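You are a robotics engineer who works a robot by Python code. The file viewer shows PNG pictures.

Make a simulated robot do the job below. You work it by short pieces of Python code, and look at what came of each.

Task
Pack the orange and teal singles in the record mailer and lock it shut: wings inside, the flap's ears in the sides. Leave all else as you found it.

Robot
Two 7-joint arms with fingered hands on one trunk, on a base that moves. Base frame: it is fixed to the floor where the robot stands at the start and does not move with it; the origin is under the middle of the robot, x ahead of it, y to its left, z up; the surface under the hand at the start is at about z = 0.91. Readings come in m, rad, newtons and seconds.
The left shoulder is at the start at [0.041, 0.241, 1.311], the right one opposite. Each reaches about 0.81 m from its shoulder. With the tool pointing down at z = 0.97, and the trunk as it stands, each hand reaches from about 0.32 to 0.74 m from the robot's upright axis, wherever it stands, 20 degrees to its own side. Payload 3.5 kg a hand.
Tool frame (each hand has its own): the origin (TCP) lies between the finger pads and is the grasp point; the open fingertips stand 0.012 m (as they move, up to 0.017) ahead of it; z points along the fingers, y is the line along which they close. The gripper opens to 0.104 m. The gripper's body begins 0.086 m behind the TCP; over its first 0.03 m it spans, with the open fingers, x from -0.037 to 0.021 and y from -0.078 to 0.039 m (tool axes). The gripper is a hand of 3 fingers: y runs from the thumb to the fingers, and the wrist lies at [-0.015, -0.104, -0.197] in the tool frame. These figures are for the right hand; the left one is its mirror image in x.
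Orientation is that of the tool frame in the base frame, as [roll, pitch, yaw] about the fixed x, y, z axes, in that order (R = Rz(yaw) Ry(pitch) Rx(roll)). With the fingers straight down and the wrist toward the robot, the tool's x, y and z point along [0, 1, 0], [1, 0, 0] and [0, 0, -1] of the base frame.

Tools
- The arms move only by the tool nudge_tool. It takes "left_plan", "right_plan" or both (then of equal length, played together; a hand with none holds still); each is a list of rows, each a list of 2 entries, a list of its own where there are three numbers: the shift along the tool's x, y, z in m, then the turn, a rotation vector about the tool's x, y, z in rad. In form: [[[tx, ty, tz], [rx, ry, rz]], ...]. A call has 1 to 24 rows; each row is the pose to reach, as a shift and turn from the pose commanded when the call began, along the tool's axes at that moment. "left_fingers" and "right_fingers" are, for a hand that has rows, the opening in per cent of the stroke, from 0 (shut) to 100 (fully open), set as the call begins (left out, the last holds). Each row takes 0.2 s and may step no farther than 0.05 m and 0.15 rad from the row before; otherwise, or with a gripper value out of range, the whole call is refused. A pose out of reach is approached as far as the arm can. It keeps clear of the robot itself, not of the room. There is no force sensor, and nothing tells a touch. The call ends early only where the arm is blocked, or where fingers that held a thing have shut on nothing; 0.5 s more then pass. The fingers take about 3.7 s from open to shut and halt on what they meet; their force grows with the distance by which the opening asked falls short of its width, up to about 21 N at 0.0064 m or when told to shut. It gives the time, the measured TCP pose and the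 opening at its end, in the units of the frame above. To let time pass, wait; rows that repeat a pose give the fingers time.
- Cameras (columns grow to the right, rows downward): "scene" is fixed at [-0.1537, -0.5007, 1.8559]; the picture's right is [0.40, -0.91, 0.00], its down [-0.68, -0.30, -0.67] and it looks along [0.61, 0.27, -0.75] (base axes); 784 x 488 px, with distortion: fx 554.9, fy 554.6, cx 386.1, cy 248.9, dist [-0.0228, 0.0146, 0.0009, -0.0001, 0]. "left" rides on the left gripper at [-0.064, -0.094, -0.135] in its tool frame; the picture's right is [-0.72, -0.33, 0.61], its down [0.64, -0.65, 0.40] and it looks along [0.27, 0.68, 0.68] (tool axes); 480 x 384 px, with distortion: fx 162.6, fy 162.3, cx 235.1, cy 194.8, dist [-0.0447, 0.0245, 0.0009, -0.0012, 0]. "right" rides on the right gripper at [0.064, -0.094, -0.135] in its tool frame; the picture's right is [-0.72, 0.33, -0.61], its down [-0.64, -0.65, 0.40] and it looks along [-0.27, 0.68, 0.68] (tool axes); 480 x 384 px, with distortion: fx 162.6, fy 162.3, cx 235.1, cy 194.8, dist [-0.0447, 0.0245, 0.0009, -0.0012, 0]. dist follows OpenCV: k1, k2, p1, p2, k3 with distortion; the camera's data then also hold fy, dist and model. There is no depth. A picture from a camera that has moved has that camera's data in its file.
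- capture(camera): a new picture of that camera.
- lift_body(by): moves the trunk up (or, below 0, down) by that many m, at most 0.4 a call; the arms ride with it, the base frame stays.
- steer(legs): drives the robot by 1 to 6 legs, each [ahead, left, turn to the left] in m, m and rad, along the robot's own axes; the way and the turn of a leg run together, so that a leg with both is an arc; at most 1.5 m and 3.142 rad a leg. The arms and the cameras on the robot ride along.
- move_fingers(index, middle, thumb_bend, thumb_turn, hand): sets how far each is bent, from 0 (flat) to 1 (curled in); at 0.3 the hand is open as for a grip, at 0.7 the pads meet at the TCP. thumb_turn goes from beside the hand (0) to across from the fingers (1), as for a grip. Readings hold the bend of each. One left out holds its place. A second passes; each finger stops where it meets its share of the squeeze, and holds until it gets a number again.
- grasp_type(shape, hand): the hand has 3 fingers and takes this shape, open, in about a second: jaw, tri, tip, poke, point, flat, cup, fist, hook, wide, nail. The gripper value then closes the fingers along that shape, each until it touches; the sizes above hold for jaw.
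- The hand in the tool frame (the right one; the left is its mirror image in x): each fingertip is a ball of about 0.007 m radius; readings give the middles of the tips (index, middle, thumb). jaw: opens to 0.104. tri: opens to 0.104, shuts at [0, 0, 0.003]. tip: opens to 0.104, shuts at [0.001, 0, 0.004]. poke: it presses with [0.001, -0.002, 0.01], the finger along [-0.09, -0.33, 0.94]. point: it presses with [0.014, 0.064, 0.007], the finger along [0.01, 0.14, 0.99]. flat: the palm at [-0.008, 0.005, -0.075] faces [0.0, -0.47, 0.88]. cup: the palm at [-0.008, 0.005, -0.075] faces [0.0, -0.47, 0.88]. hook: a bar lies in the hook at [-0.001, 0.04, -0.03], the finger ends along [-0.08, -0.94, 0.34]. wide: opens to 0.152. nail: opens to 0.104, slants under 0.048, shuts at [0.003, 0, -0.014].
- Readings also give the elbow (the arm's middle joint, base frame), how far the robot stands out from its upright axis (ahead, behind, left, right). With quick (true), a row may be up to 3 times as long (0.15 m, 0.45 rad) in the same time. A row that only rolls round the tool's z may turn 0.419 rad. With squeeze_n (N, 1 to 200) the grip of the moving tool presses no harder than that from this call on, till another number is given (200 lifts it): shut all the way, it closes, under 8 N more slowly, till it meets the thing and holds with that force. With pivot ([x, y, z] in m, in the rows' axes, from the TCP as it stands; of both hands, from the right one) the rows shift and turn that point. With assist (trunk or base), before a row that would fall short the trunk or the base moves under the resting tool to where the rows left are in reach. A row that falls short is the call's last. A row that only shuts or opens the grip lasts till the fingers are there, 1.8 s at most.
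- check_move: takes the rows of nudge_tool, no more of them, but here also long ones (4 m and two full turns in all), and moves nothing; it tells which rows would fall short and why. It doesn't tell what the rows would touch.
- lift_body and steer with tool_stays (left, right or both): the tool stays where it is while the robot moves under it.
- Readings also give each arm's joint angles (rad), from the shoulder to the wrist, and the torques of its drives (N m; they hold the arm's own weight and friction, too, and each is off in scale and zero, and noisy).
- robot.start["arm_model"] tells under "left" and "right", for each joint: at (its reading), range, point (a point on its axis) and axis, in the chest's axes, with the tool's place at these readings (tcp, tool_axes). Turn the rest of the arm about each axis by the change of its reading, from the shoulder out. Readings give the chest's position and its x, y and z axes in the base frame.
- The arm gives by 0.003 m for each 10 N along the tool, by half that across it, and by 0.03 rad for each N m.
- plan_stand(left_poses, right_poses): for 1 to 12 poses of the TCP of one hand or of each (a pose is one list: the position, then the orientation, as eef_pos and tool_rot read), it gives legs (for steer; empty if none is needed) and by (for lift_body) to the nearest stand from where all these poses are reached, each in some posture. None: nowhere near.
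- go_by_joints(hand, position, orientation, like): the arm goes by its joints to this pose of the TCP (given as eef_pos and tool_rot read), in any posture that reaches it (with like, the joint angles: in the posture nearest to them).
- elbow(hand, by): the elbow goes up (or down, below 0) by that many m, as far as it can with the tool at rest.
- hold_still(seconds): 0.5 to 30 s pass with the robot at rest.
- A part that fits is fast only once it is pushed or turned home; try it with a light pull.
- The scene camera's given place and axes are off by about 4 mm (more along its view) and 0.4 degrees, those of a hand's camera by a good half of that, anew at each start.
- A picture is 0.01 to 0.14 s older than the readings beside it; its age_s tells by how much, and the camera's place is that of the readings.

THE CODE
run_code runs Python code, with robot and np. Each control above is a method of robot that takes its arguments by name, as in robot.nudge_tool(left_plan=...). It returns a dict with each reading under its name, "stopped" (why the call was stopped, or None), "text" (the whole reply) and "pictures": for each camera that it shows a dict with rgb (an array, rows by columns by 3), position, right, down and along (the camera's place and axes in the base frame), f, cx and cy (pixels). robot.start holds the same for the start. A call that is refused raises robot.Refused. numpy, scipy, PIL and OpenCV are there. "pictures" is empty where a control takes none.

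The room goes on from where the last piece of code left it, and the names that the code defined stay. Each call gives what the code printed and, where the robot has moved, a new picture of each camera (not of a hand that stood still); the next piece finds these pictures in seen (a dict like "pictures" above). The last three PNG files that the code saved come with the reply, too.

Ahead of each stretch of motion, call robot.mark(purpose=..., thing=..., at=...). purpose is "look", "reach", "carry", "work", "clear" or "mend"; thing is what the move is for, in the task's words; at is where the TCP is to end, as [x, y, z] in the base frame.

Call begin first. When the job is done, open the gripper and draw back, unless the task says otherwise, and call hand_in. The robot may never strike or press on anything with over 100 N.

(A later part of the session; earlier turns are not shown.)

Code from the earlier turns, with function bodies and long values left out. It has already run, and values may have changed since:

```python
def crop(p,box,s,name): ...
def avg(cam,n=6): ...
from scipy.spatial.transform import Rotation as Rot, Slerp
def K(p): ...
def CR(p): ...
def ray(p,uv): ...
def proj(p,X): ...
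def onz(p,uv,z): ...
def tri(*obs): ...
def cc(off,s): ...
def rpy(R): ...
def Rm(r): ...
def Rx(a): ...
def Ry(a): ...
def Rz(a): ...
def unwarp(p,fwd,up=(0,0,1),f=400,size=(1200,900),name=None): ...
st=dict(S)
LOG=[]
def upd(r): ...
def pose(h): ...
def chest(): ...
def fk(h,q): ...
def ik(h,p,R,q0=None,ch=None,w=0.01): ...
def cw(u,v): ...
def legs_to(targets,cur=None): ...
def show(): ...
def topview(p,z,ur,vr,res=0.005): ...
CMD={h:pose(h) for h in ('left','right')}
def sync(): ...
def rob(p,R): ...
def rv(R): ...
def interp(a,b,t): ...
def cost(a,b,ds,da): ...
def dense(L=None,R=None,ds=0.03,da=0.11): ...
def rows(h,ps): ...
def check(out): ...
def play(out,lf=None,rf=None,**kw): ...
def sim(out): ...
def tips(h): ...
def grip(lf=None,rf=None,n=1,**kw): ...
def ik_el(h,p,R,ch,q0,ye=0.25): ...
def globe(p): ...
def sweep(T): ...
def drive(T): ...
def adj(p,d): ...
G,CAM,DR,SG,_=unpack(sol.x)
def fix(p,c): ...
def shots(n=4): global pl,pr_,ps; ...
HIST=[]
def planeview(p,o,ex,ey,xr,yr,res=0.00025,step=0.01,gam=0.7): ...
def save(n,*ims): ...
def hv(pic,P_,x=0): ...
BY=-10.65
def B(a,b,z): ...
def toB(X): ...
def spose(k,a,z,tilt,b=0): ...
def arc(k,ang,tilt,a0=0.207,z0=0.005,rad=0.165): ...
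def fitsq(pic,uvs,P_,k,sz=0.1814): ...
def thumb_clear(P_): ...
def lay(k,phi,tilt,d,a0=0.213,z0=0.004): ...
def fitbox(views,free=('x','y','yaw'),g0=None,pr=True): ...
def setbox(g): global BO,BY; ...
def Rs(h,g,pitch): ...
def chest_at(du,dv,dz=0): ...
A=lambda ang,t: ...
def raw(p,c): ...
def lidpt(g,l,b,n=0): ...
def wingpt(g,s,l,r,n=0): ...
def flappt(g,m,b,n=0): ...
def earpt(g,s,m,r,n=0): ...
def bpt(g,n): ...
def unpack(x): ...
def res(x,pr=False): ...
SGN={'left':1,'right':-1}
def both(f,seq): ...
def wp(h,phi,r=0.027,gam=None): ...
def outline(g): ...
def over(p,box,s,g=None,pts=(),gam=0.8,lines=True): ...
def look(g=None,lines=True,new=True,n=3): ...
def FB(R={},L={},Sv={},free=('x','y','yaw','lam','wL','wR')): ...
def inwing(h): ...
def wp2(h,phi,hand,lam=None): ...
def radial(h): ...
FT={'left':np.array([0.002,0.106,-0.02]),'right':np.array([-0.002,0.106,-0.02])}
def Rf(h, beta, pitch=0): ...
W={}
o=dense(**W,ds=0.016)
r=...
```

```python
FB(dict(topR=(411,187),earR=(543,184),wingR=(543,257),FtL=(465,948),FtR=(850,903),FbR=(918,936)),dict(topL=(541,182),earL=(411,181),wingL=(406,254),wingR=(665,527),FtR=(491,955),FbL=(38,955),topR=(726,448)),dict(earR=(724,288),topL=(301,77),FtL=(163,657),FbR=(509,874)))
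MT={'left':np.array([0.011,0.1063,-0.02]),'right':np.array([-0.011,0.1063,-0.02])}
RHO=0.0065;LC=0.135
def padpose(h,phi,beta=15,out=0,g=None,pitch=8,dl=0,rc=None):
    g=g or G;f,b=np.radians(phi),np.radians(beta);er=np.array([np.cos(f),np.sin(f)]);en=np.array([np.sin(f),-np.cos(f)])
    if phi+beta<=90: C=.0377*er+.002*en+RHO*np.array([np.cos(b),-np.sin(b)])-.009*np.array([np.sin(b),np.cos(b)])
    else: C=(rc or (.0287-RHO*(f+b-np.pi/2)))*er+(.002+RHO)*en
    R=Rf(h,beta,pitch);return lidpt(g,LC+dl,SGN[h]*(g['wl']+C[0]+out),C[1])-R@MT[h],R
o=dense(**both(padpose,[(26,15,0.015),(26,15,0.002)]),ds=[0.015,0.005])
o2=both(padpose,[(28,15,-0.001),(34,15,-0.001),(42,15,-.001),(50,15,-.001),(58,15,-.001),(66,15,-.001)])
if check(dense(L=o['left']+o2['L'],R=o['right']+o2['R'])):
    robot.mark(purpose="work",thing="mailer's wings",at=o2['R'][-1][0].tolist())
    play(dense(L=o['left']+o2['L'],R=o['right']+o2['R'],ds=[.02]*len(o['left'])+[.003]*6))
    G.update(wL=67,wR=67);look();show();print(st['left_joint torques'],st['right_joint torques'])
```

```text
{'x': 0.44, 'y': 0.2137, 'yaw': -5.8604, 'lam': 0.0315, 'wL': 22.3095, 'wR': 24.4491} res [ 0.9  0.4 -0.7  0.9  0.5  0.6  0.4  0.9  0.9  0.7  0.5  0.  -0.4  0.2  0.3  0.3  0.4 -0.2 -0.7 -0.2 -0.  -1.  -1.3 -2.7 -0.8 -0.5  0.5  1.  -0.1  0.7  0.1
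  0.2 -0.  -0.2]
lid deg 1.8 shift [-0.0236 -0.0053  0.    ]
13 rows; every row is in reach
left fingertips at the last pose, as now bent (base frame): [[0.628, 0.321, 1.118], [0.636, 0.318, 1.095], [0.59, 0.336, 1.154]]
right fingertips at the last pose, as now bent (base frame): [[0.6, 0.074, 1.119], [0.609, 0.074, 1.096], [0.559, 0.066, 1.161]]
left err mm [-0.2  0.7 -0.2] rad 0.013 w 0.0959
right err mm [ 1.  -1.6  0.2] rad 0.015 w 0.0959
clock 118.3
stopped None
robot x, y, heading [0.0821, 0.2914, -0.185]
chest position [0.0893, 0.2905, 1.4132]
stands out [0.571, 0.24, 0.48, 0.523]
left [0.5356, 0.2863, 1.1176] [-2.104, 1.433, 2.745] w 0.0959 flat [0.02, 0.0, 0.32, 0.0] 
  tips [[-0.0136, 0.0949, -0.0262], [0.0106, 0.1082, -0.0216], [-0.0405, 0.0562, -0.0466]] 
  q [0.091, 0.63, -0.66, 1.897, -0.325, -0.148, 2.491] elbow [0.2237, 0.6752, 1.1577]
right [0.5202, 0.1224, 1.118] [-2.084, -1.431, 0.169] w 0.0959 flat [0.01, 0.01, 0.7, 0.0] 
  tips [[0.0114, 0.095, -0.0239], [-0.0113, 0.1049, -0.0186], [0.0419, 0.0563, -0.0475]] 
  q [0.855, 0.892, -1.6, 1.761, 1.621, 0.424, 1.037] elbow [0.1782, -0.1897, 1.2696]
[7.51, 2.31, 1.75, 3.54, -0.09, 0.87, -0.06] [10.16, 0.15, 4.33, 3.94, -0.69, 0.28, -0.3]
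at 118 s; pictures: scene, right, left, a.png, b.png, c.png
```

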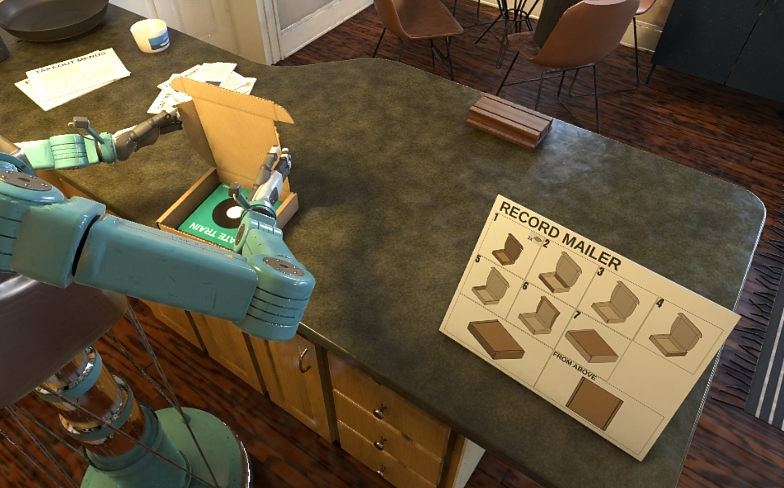

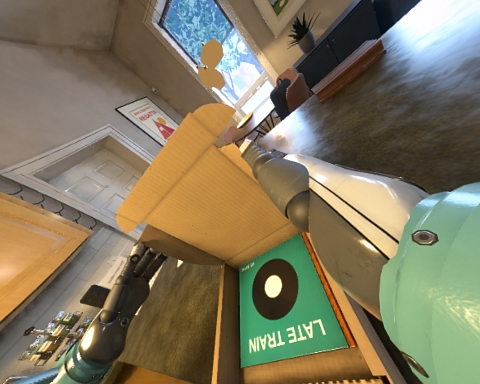

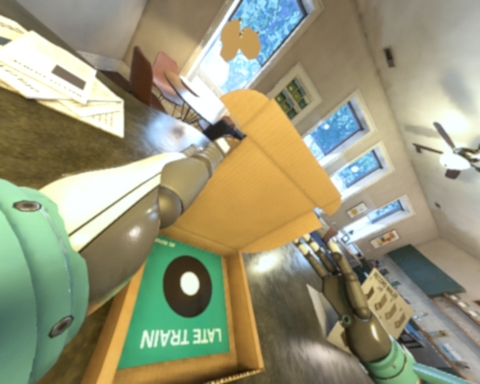

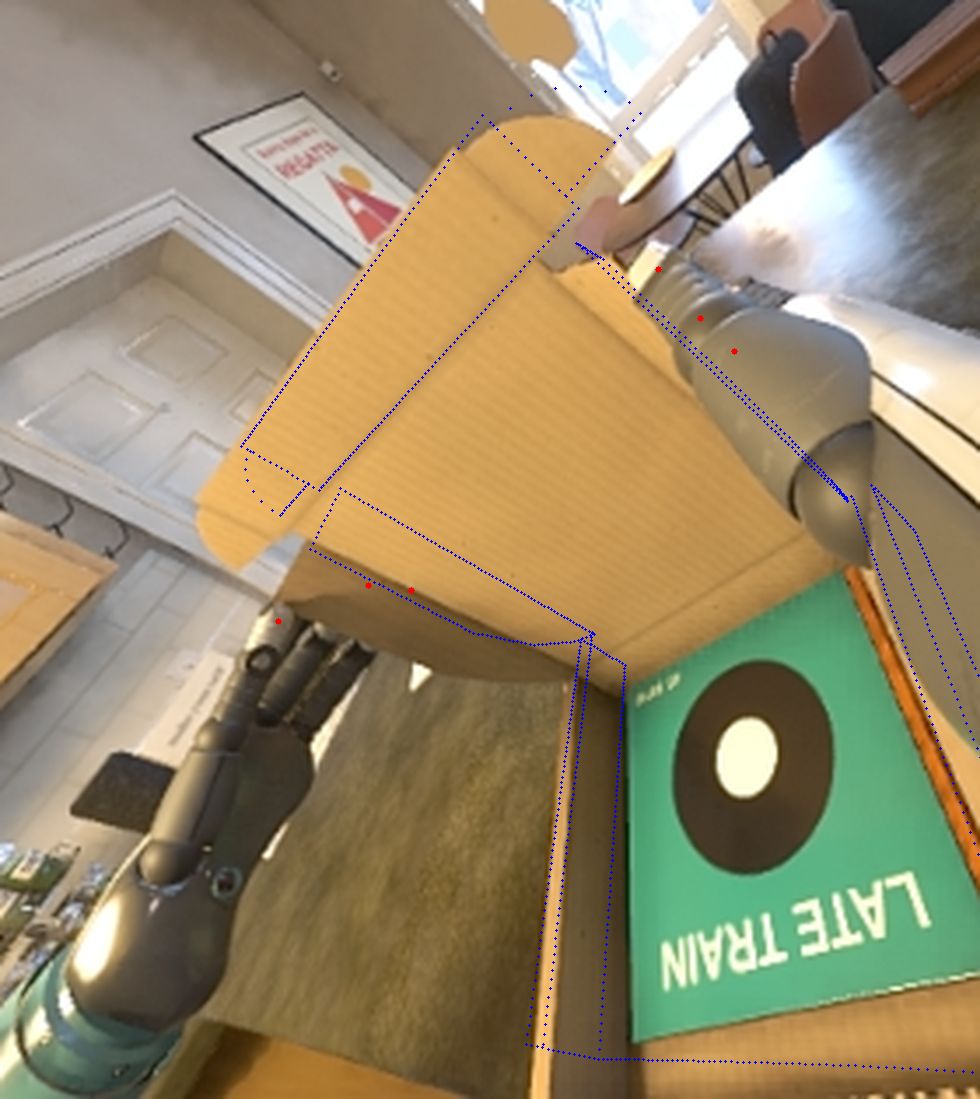

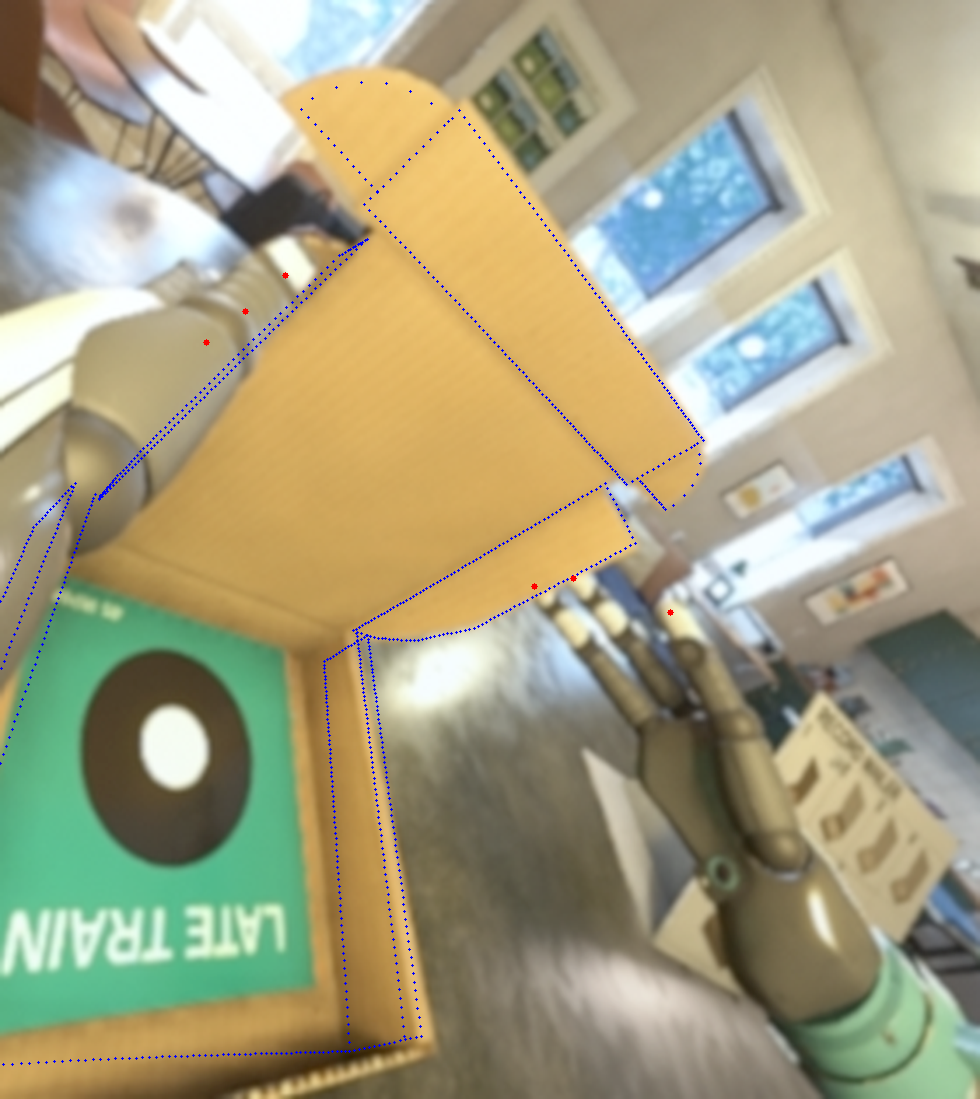

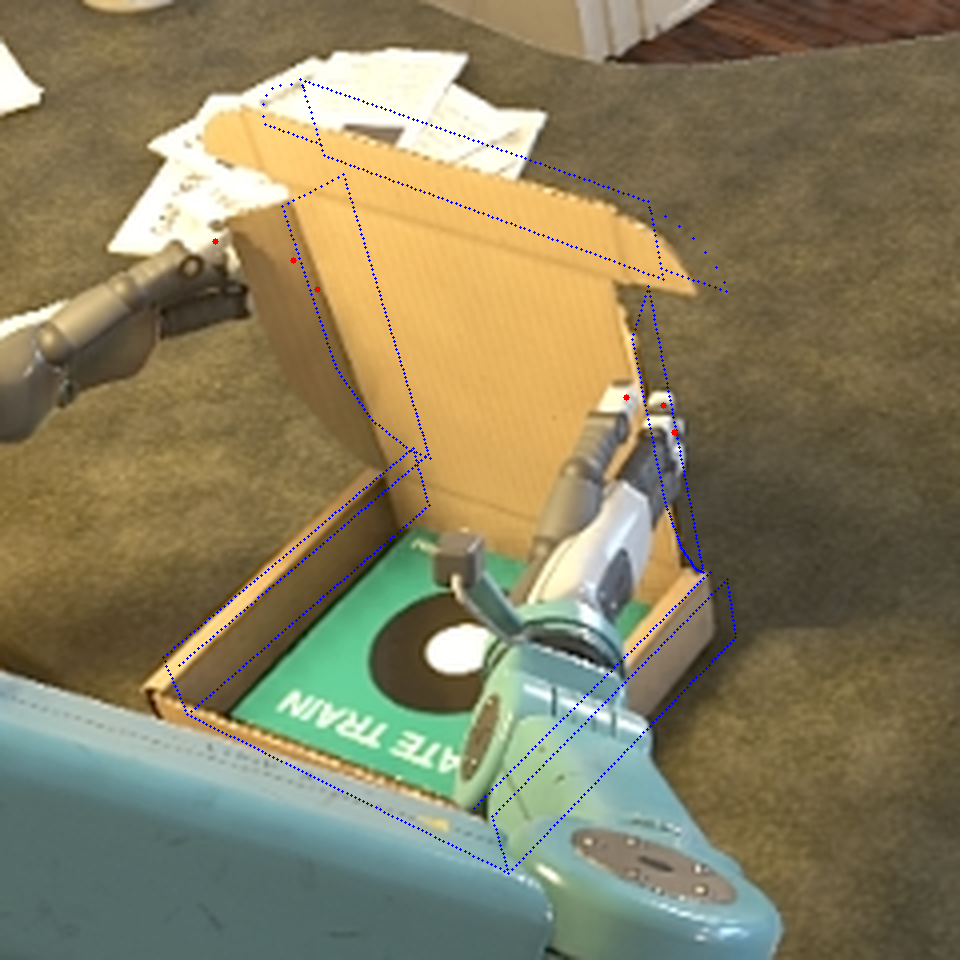

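```python
FB(dict(topR=(452,148),earR=(613,138),crR=(536,258),wnR=(552,272),wingR=(607,256),topL=(195,499),earL=(238,570),wingL=(275,596),BtL=(563,680)),dict(topL=(467,99),earL=(279,99),crL=(374,228),wingR=(636,547),FtR=(436,1050),topR=(708,444),earR=(672,511)),dict(earR=(696,293),topL=(243,102),FtL=(140,690),wingL=(222,222),topR=(611,207),BtR=(706,575),BbR=(714,637)))
print(inwing('left'),inwing('right'));look(new=False)
for h,pic,n in (('left',pr_,'a.png'),('right',pl,'b.png')):
    u=proj(pic,tips(h)[0])[0].astype(int);save(n,over(pic,(u[0]-45,u[1]-40,u[0]+45,u[1]+70),9,pts=tips(h),gam=.6))
print('front corners u',[(Rz(11)@bpt(G,n))[0] for n in('FbL','FbR')])
```

```text
{'x': 0.424, 'y': 0.2088, 'yaw': -0.5966, 'lam': 0.0566, 'wL': 45.3052, 'wR': 44.2428} res [ 0.8  0.1  0.7  1.9  0.2  0.6  0.4  0.7  0.6  0.4  0.8 -0.4  0.8 -0.3 -0.6  1.6  0.7 -0.5 -0.7  0.7 -0.4  0.6  0.   1.   0.3 -0.1 -1.3  0.1 -0.2 -0.2 -2.4
 -0.4  0.4 -0.1 -0.5  0.5 -0.5  0.2 -0.  -0.5  0.9  0.2 -0.7  0.5 -0.3 -0.6]
lid deg 3.2 shift [-0.04   -0.0082  0.    ]
[[ 0.1611  0.0099 -0.0084]
 [ 0.1347  0.0025 -0.0139]
 [ 0.1958  0.0443  0.0074]] [[ 0.1601  0.0404 -0.0069]
 [ 0.1356  0.0351 -0.0107]
 [ 0.1988  0.0729  0.0139]]
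front corners u [np.float64(0.3545434427871056), np.float64(0.39818336120439723)]
at 118 s; pictures: c.png, a.png, b.png
```

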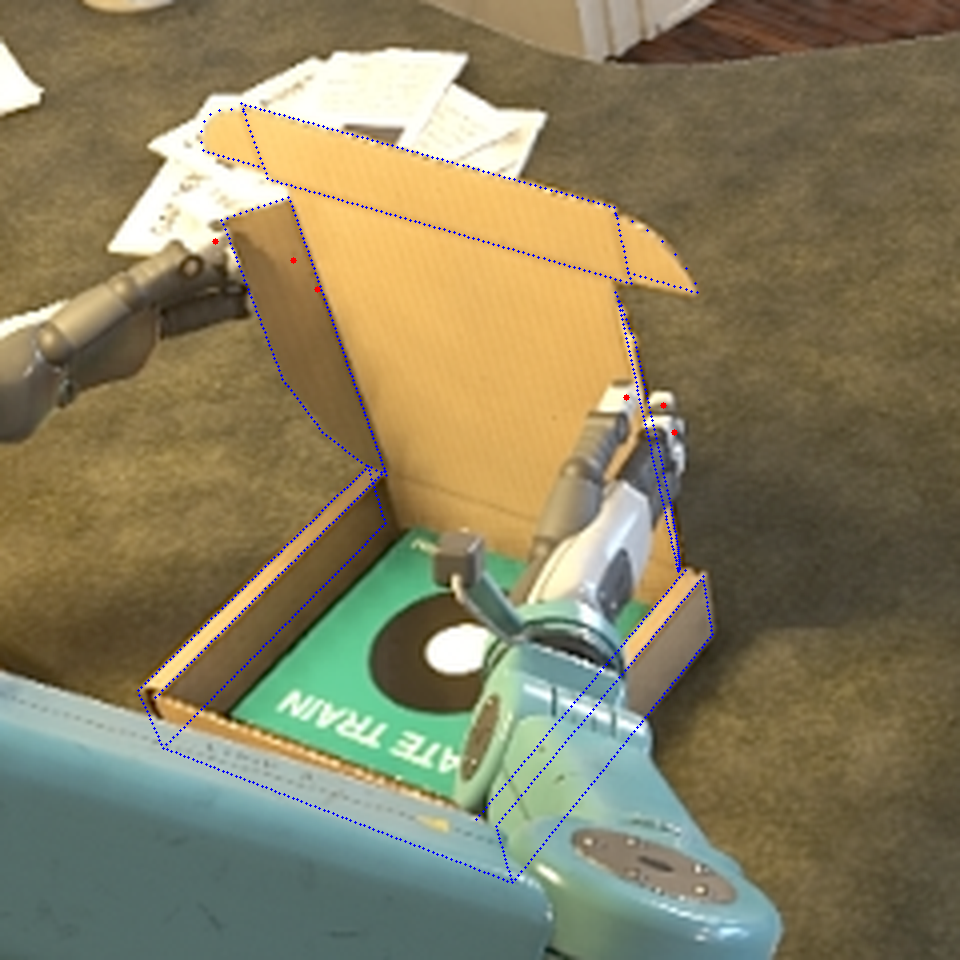

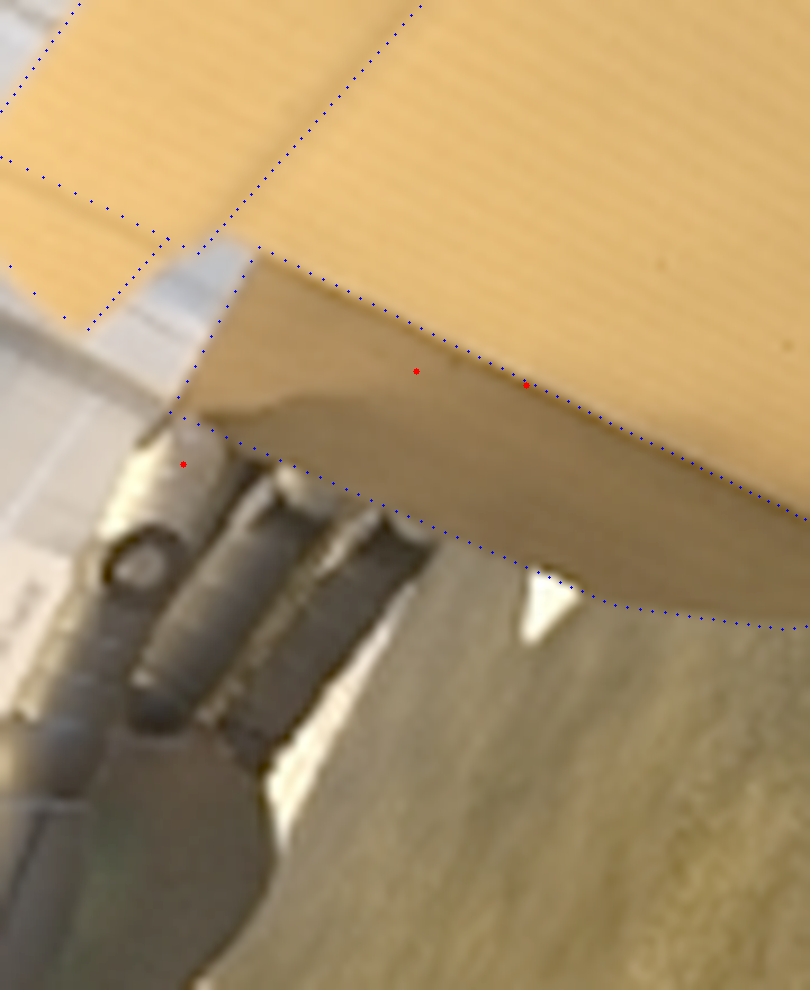

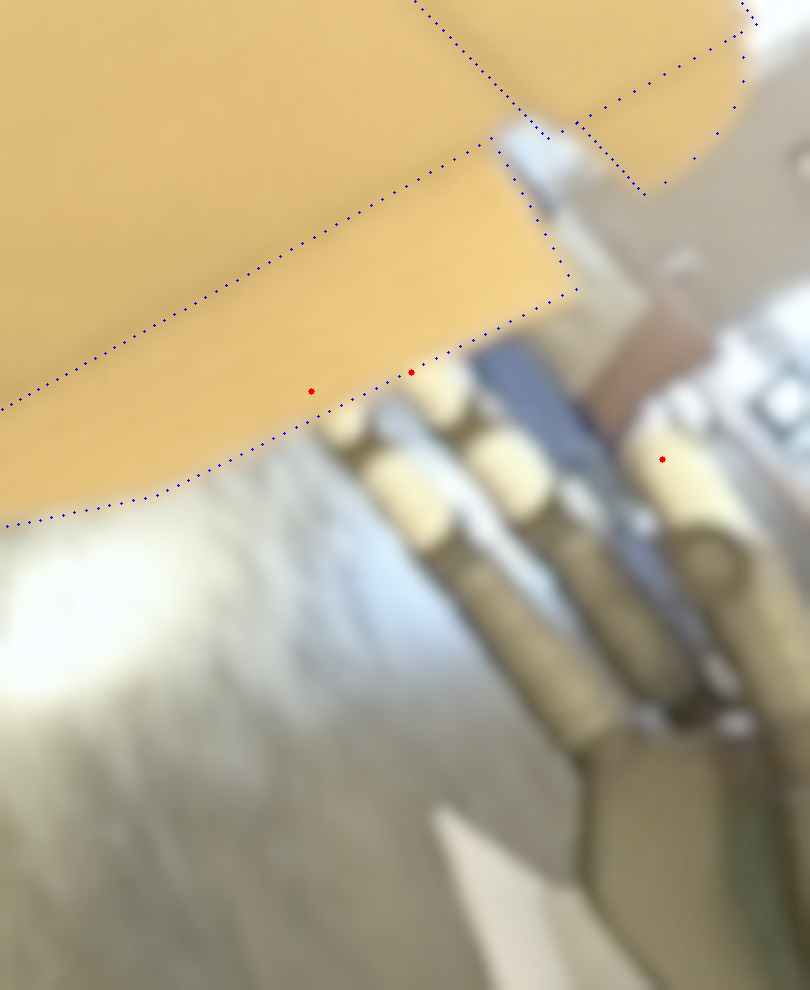

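```python
def hv2(pic,P_,x): return planeview(pic,P_[0]+x*P_[1][:,0],P_[1][:,1],P_[1][:,2],(-0.04,0.13),(-0.13,0.02),gam=.6)
H1=HIST[-2];pp=lambda s,h:(np.array(s[h+'_eef_pos']),Rm(s[h+'_tool_rot']))
save('a.png',hv2(H1[2],pp(H1[3],'right'),0.011),hv2(ps,pose('right'),0.011))
save('b.png',hv2(H1[2],pp(H1[3],'left'),0.011),hv2(ps,pose('right'),-0.011))
# triangulate the middle finger's joints using the mirror symmetry of the two hands
def toolcam(pic,P_,mirror):
    M=np.diag([-1 if mirror else 1,1,1]);return lambda uv:(M@P_[1].T@(ray(pic,uv)[0]-P_[0]),M@P_[1].T@ray(pic,uv)[1])
u=proj(pl,tips('right')[0])[0].astype(int);t=cc((u[0]-45,u[1]-40),9);f=toolcam(pl,pose('right'),False)
for n,uv,x in [('mid dip',(365,455),-.011),('mid pip',(450,565),-.011),('mid mcp',(605,735),-.011),('idx pip',(545,530),.011),('idx mcp',(685,705),.011)]:
    o_,d=f(t(*uv));print(n,o_+d*(x-o_[0])/d[0],d)
crop(H1[2],(90,90,200,160),10,'c.png')
```

```text
mid dip [-0.011   0.0922 -0.0324] [-0.2308  0.7117 -0.6635]
mid pip [-0.011   0.0689 -0.051 ] [-0.2326  0.6575 -0.7167]
mid mcp [-0.011   0.0456 -0.0927] [-0.2228  0.5721 -0.7894]
idx pip [ 0.011   0.0656 -0.0551] [-0.1776  0.655  -0.7344]
idx mcp [ 0.011   0.0313 -0.078 ] [-0.1792  0.5708 -0.8013]
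at 118 s; pictures: a.png, b.png, c.png
```

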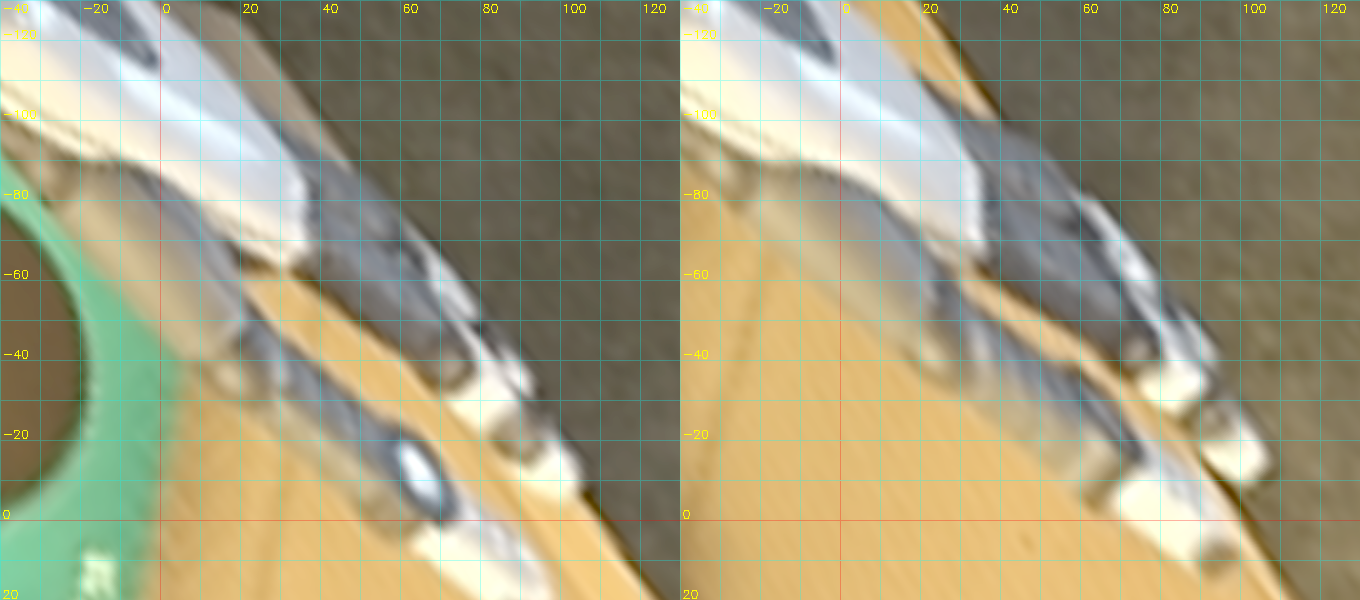

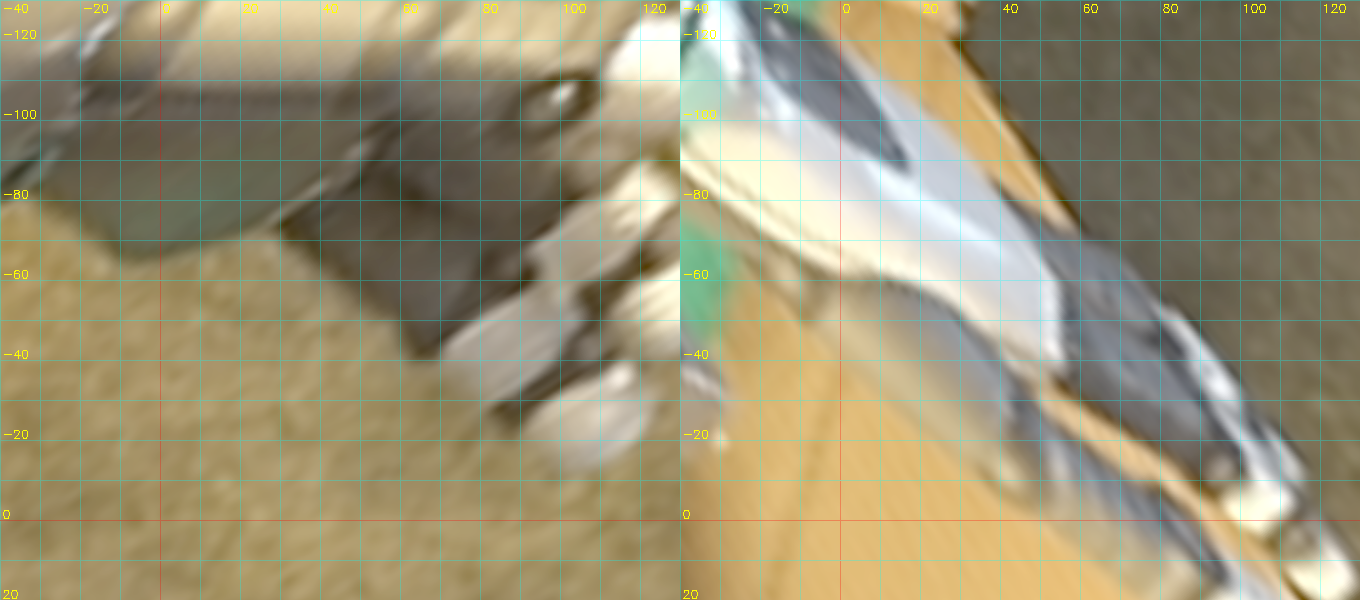

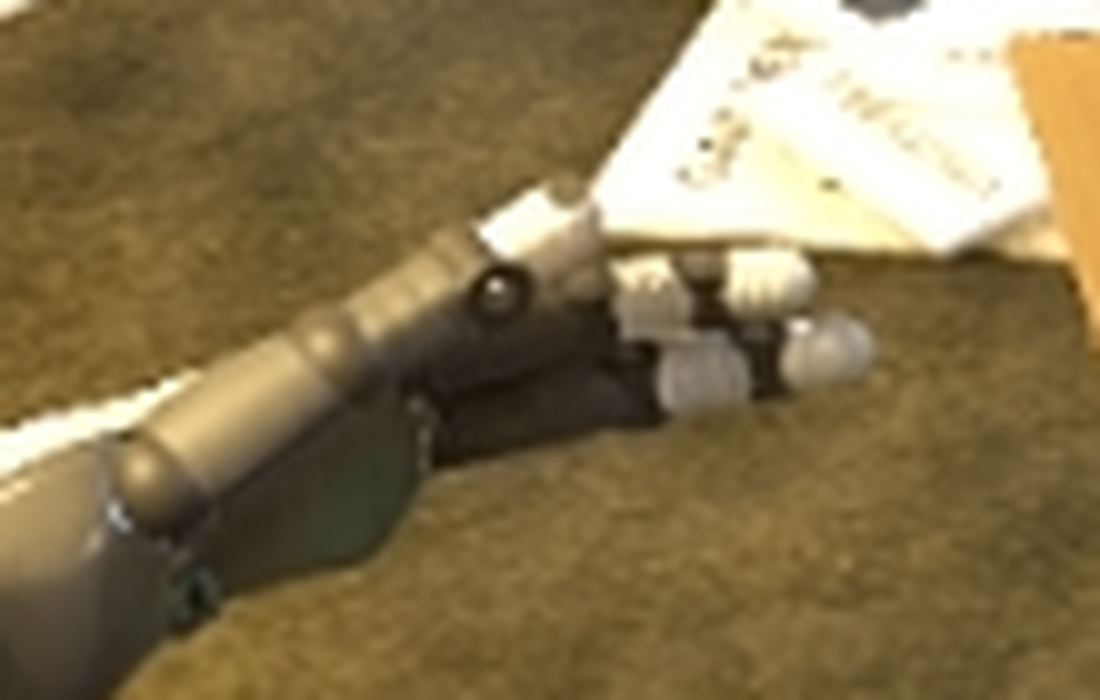

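```python
def Rf(h,beta,pitch=0):
    s=SGN[h];return Rs(h,50+beta,0)@Rot.from_rotvec(np.array([0,-.643,.766])*np.radians(pitch)*(-s)).as_matrix()
def about(P_,c,deg): Q=Rz(deg);return c+Q@(P_[0]-c),Q@P_[1]
GT=dict(G,x=0.468,y=0.2158,yaw=-10.65)
def boxmove(P_,t,g0,g1):
    o0=np.array([g0['x'],g0['y'],0]);o1=np.array([g1['x'],g1['y'],0]);p,R=about(P_,o0,(g1['yaw']-g0['yaw'])*t);return p+(o1-o0)*t,R
W={}
for k,h,d1,d2 in (('L','left',14,26),('R','right',-20,-22)):
    c=wingpt(G,SGN[h],0.147,G['ww'],-0.002)
    W[k]=[about(CMD[h],c,d1*t) for t in (.25,.5,.75,1)]+[boxmove(about(CMD[h],c,d1+(d2-d1)*t),t,G,GT) for t in np.linspace(0.1,1,10)]
o=dense(**W);sim(o)
if check(o):
    robot.mark(purpose="mend",thing="record mailer",at=W['R'][-1][0].tolist())
    play(o);setbox(GT);look();print(st['left_joint torques'],st['right_joint torques'])
```

```text
left 13 [ 0.18  0.25 -0.56  1.68 -0.48 -0.33  2.41] 0.0 elbow [0.235 0.57  1.125] chest-rel [ 0.098  0.301 -0.286]
right 13 [ 0.72  0.6  -1.47  1.78  2.35  1.    0.25] 0.0 elbow [ 0.207 -0.126  1.212] chest-rel [ 0.197 -0.388 -0.197]
14 rows; every row is in reach
left fingertips at the last pose, as now bent (base frame): [[0.695, 0.303, 1.121], [0.706, 0.305, 1.095], [0.655, 0.306, 1.155]]
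right fingertips at the last pose, as now bent (base frame): [[0.618, 0.048, 1.119], [0.625, 0.046, 1.096], [0.579, 0.063, 1.155]]
left err mm [1.2 0.3 0.7] rad 0.013 w 0.0
right err mm [-2.9 -0.9 -0.3] rad 0.01 w 0.0959
[9.38, -1.8, 0.02, 3.7, -0.18, 0.8, -0.18] [9.45, -1.52, 3.86, 3.97, -0.74, -0.6, -0.26]
at 122 s; pictures: scene, right, left, a.png, b.png, c.png
```

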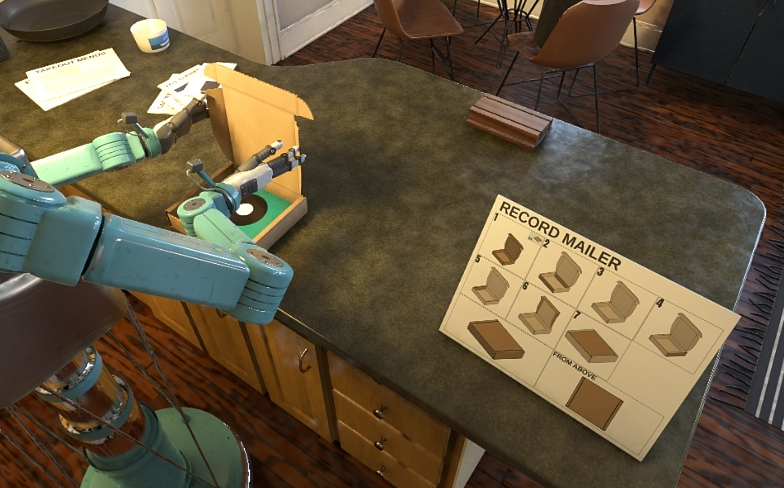

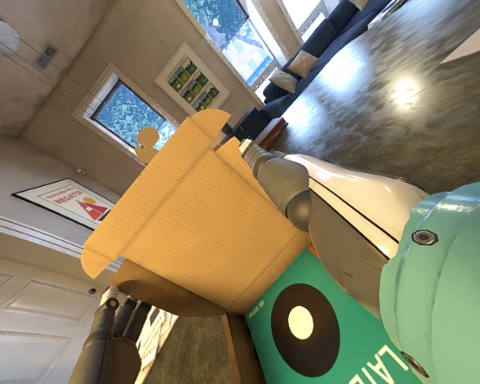

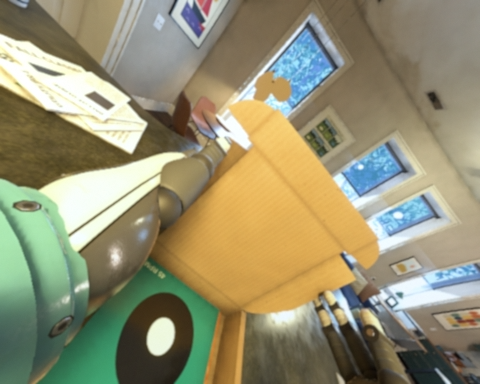

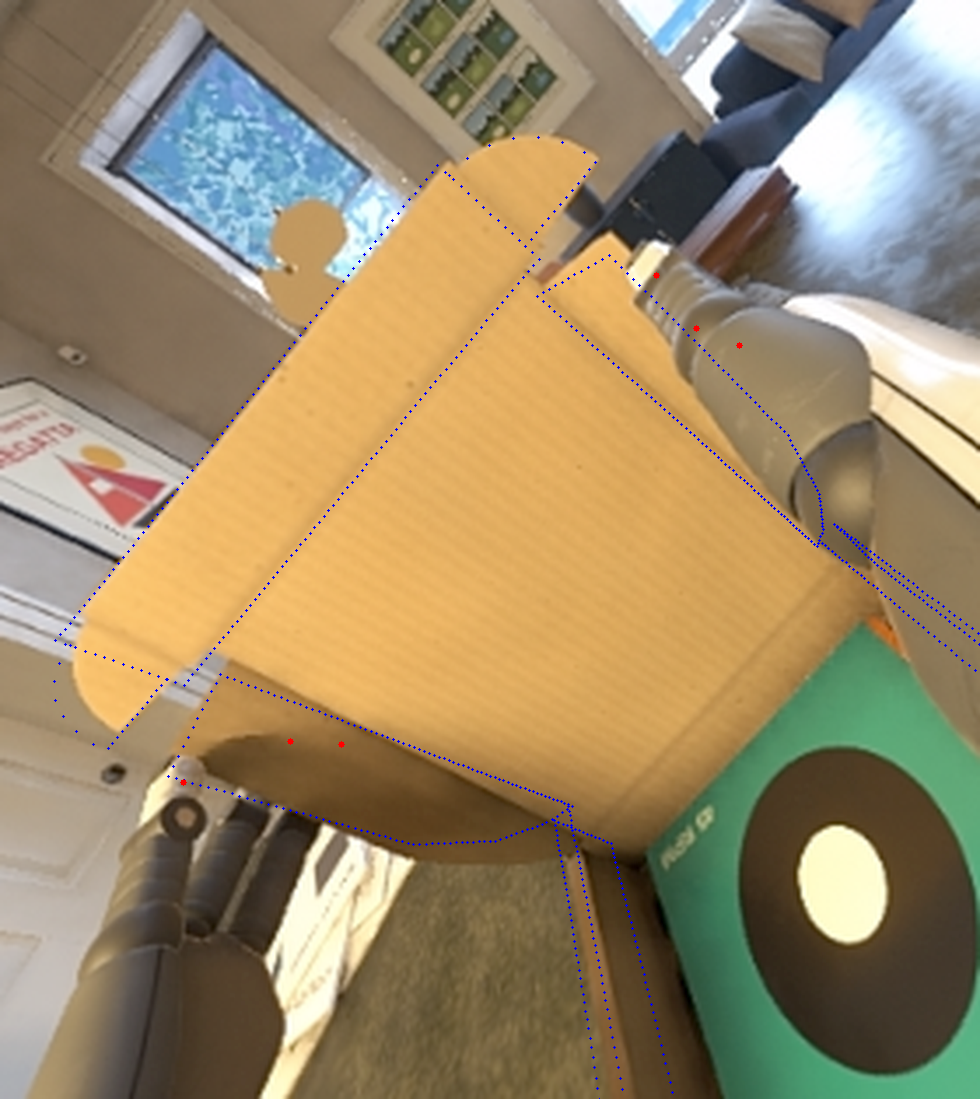

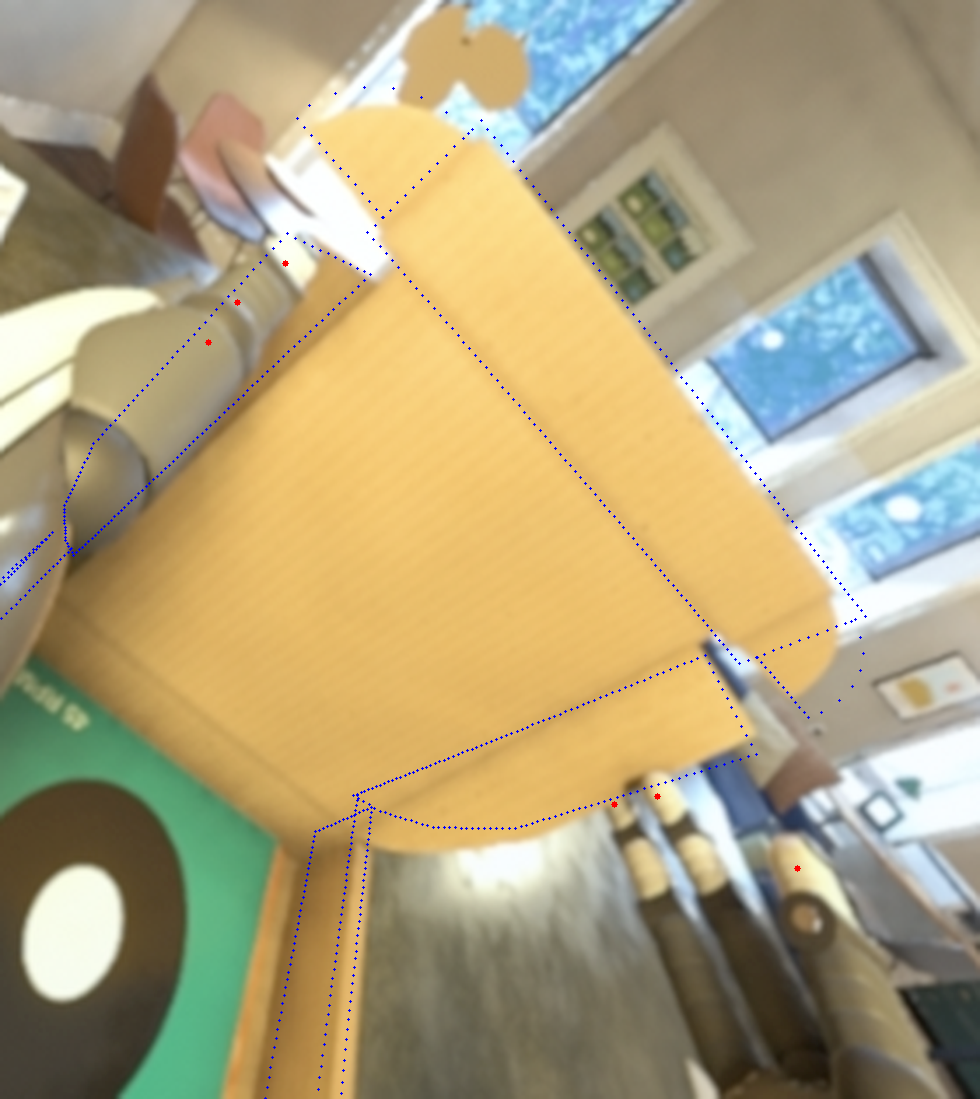

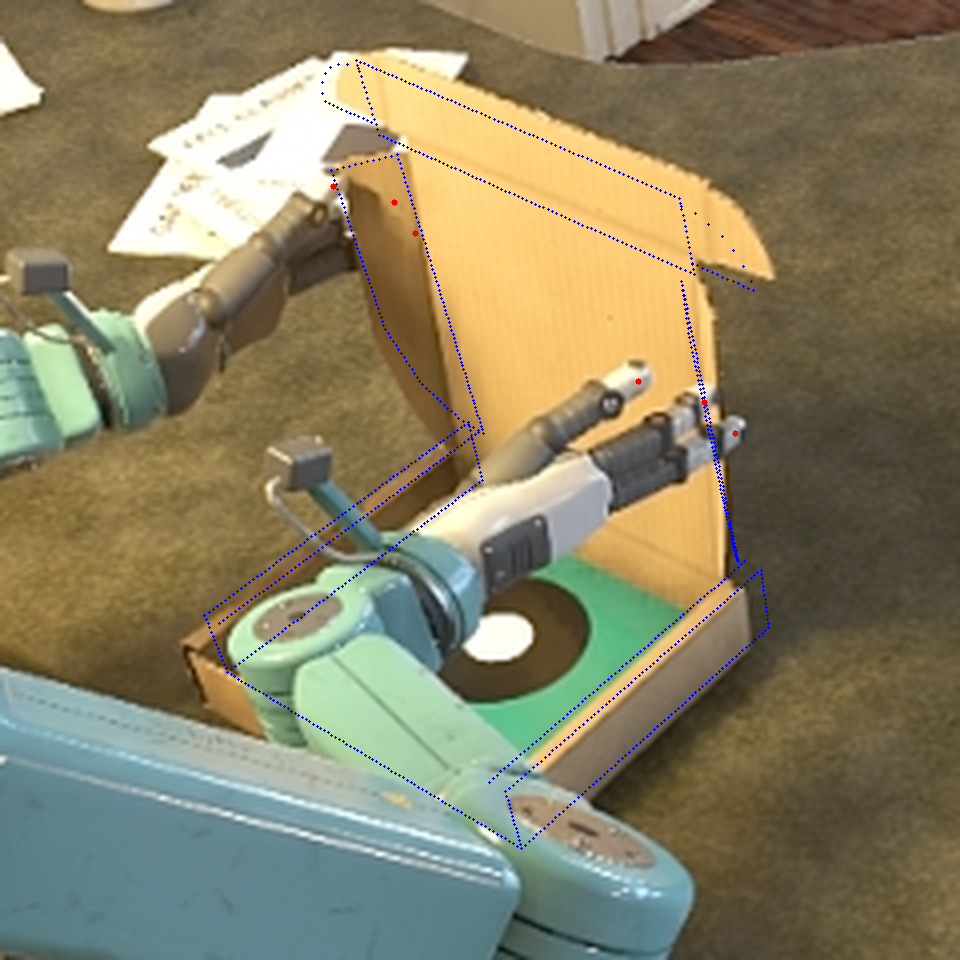

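```python
FB(dict(topR=(442,165),earR=(596,158),crR=(530,278),wnR=(546,292),wingR=(610,233),topL=(78,615),earL=(121,731),wingL=(168,752),BtL=(562,858)),dict(topL=(486,140),earL=(305,130),crL=(395,263),wnL=(378,279),wingR=(757,735),topR=(830,589),earR=(793,697),BtR=(367,845)),dict(earR=(776,281),topL=(378,50),FtL=(180,643),topR=(706,178),BtR=(745,590),BbR=(752,651),FbL=(203,703))))
print(inwing('left'),inwing('right'));show()
for h in SGN: d=Rz(-BY)@pose(h)[1]@[0,.766,.643];print(h,'beta',np.degrees(np.arctan2(-SGN[h]*d[1],d[0])))
```

```text
Traceback (most recent call last):
  File "code48", line 1
    FB(dict(topR=(442,165),earR=(596,158),crR=(530,278),wnR=(546,292),wingR=(610,233),topL=(78,615),earL=(121,731),wingL=(168,752),BtL=(562,858)),dict(topL=(486,140),earL=(305,130),crL=(395,263),wnL=(378,279),wingR=(757,735),topR=(830,589),earR=(793,697),BtR=(367,845)),dict(earR=(776,281),topL=(378,50),FtL=(180,643),topR=(706,178),BtR=(745,590),BbR=(752,651),FbL=(203,703))))
                                                                                                                                                                                                                                                                                                                                                                                        ^
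SyntaxError: unmatched ')'
at 122 s; pictures: none, as the robot has not moved
```

```python
FB(dict(topR=(442,165),earR=(596,158),crR=(530,278),wnR=(546,292),wingR=(610,233),topL=(78,615),earL=(121,731),wingL=(168,752),BtL=(562,858)),dict(topL=(486,140),earL=(305,130),crL=(395,263),wnL=(378,279),wingR=(757,735),topR=(830,589),earR=(793,697),BtR=(367,845)),dict(earR=(776,281),topL=(378,50),FtL=(180,643),topR=(706,178),BtR=(745,590),BbR=(752,651),FbL=(203,703)))
print(inwing('left'),inwing('right'));show()
for h in SGN: d=Rz(-BY)@pose(h)[1]@[0,.766,.643];print(h,'beta',np.degrees(np.arctan2(-SGN[h]*d[1],d[0])))
```

```text
{'x': 0.4445, 'y': 0.2122, 'yaw': -9.4649, 'lam': -0.0872, 'wL': 29.6992, 'wR': 35.7289} res [ 1.1  0.4 -0.4  1.2 -1.8 -1.  -1.6 -0.8 -0.7  0.4  1.4  0.1  0.3  0.3  1.   0.4  1.  -0.  -0.9 -1.7  0.5 -0.2  0.3 -0.  -0.2  0.4 -0.4 -0.9  2.2  0.8  0.2
  0.2  1.5  0.1 -0.4  0.  -0.   0.7  0.1  0.6  0.4  1.7 -0.3  0.3 -0.  -0.5  0.3 -0. ]
lid deg -5.0 shift [-0.0186 -0.0075  0.    ]
[[ 0.1618  0.0216 -0.0227]
 [ 0.1379  0.0148 -0.0303]
 [ 0.1937  0.0388  0.019 ]] [[ 0.1553  0.0399  0.0099]
 [ 0.133   0.041  -0.0052]
 [ 0.1888  0.0608  0.0472]]
clock 121.6
stopped None
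robot x, y, heading [0.0821, 0.2914, -0.185]
chest position [0.0891, 0.2907, 1.4126]
stands out [0.62, 0.24, 0.367, 0.449]
left [0.6188, 0.2429, 1.1185] [-2.055, 1.444, 3.063] w 0.0 flat [0.0, 0.0, 0.32, 0.0] 
  tips [[-0.0122, 0.0979, -0.0276], [0.0113, 0.1061, -0.0202], [-0.0423, 0.0559, -0.0473]] 
  q [0.18, 0.244, -0.553, 1.681, -0.497, -0.328, 2.414] elbow [0.2329, 0.5679, 1.1287]
right [0.5734, 0.1372, 1.1175] [-2.094, -1.429, -0.374] w 0.0959 flat [0.04, 0.0, 0.7, 0.0] 
  tips [[0.0108, 0.093, -0.0223], [-0.0106, 0.1094, -0.0215], [0.0419, 0.0563, -0.0475]] 
  q [0.77, 0.604, -1.536, 1.787, 2.374, 1.044, 0.276] elbow [0.2116, -0.1296, 1.2214]
left beta 7.402490610509714
right beta -1.8304933928237228
at 122 s; pictures: none, as the robot has not moved
```

```python
look(new=False)
```

```text
at 122 s; pictures: a.png, b.png, c.png
```

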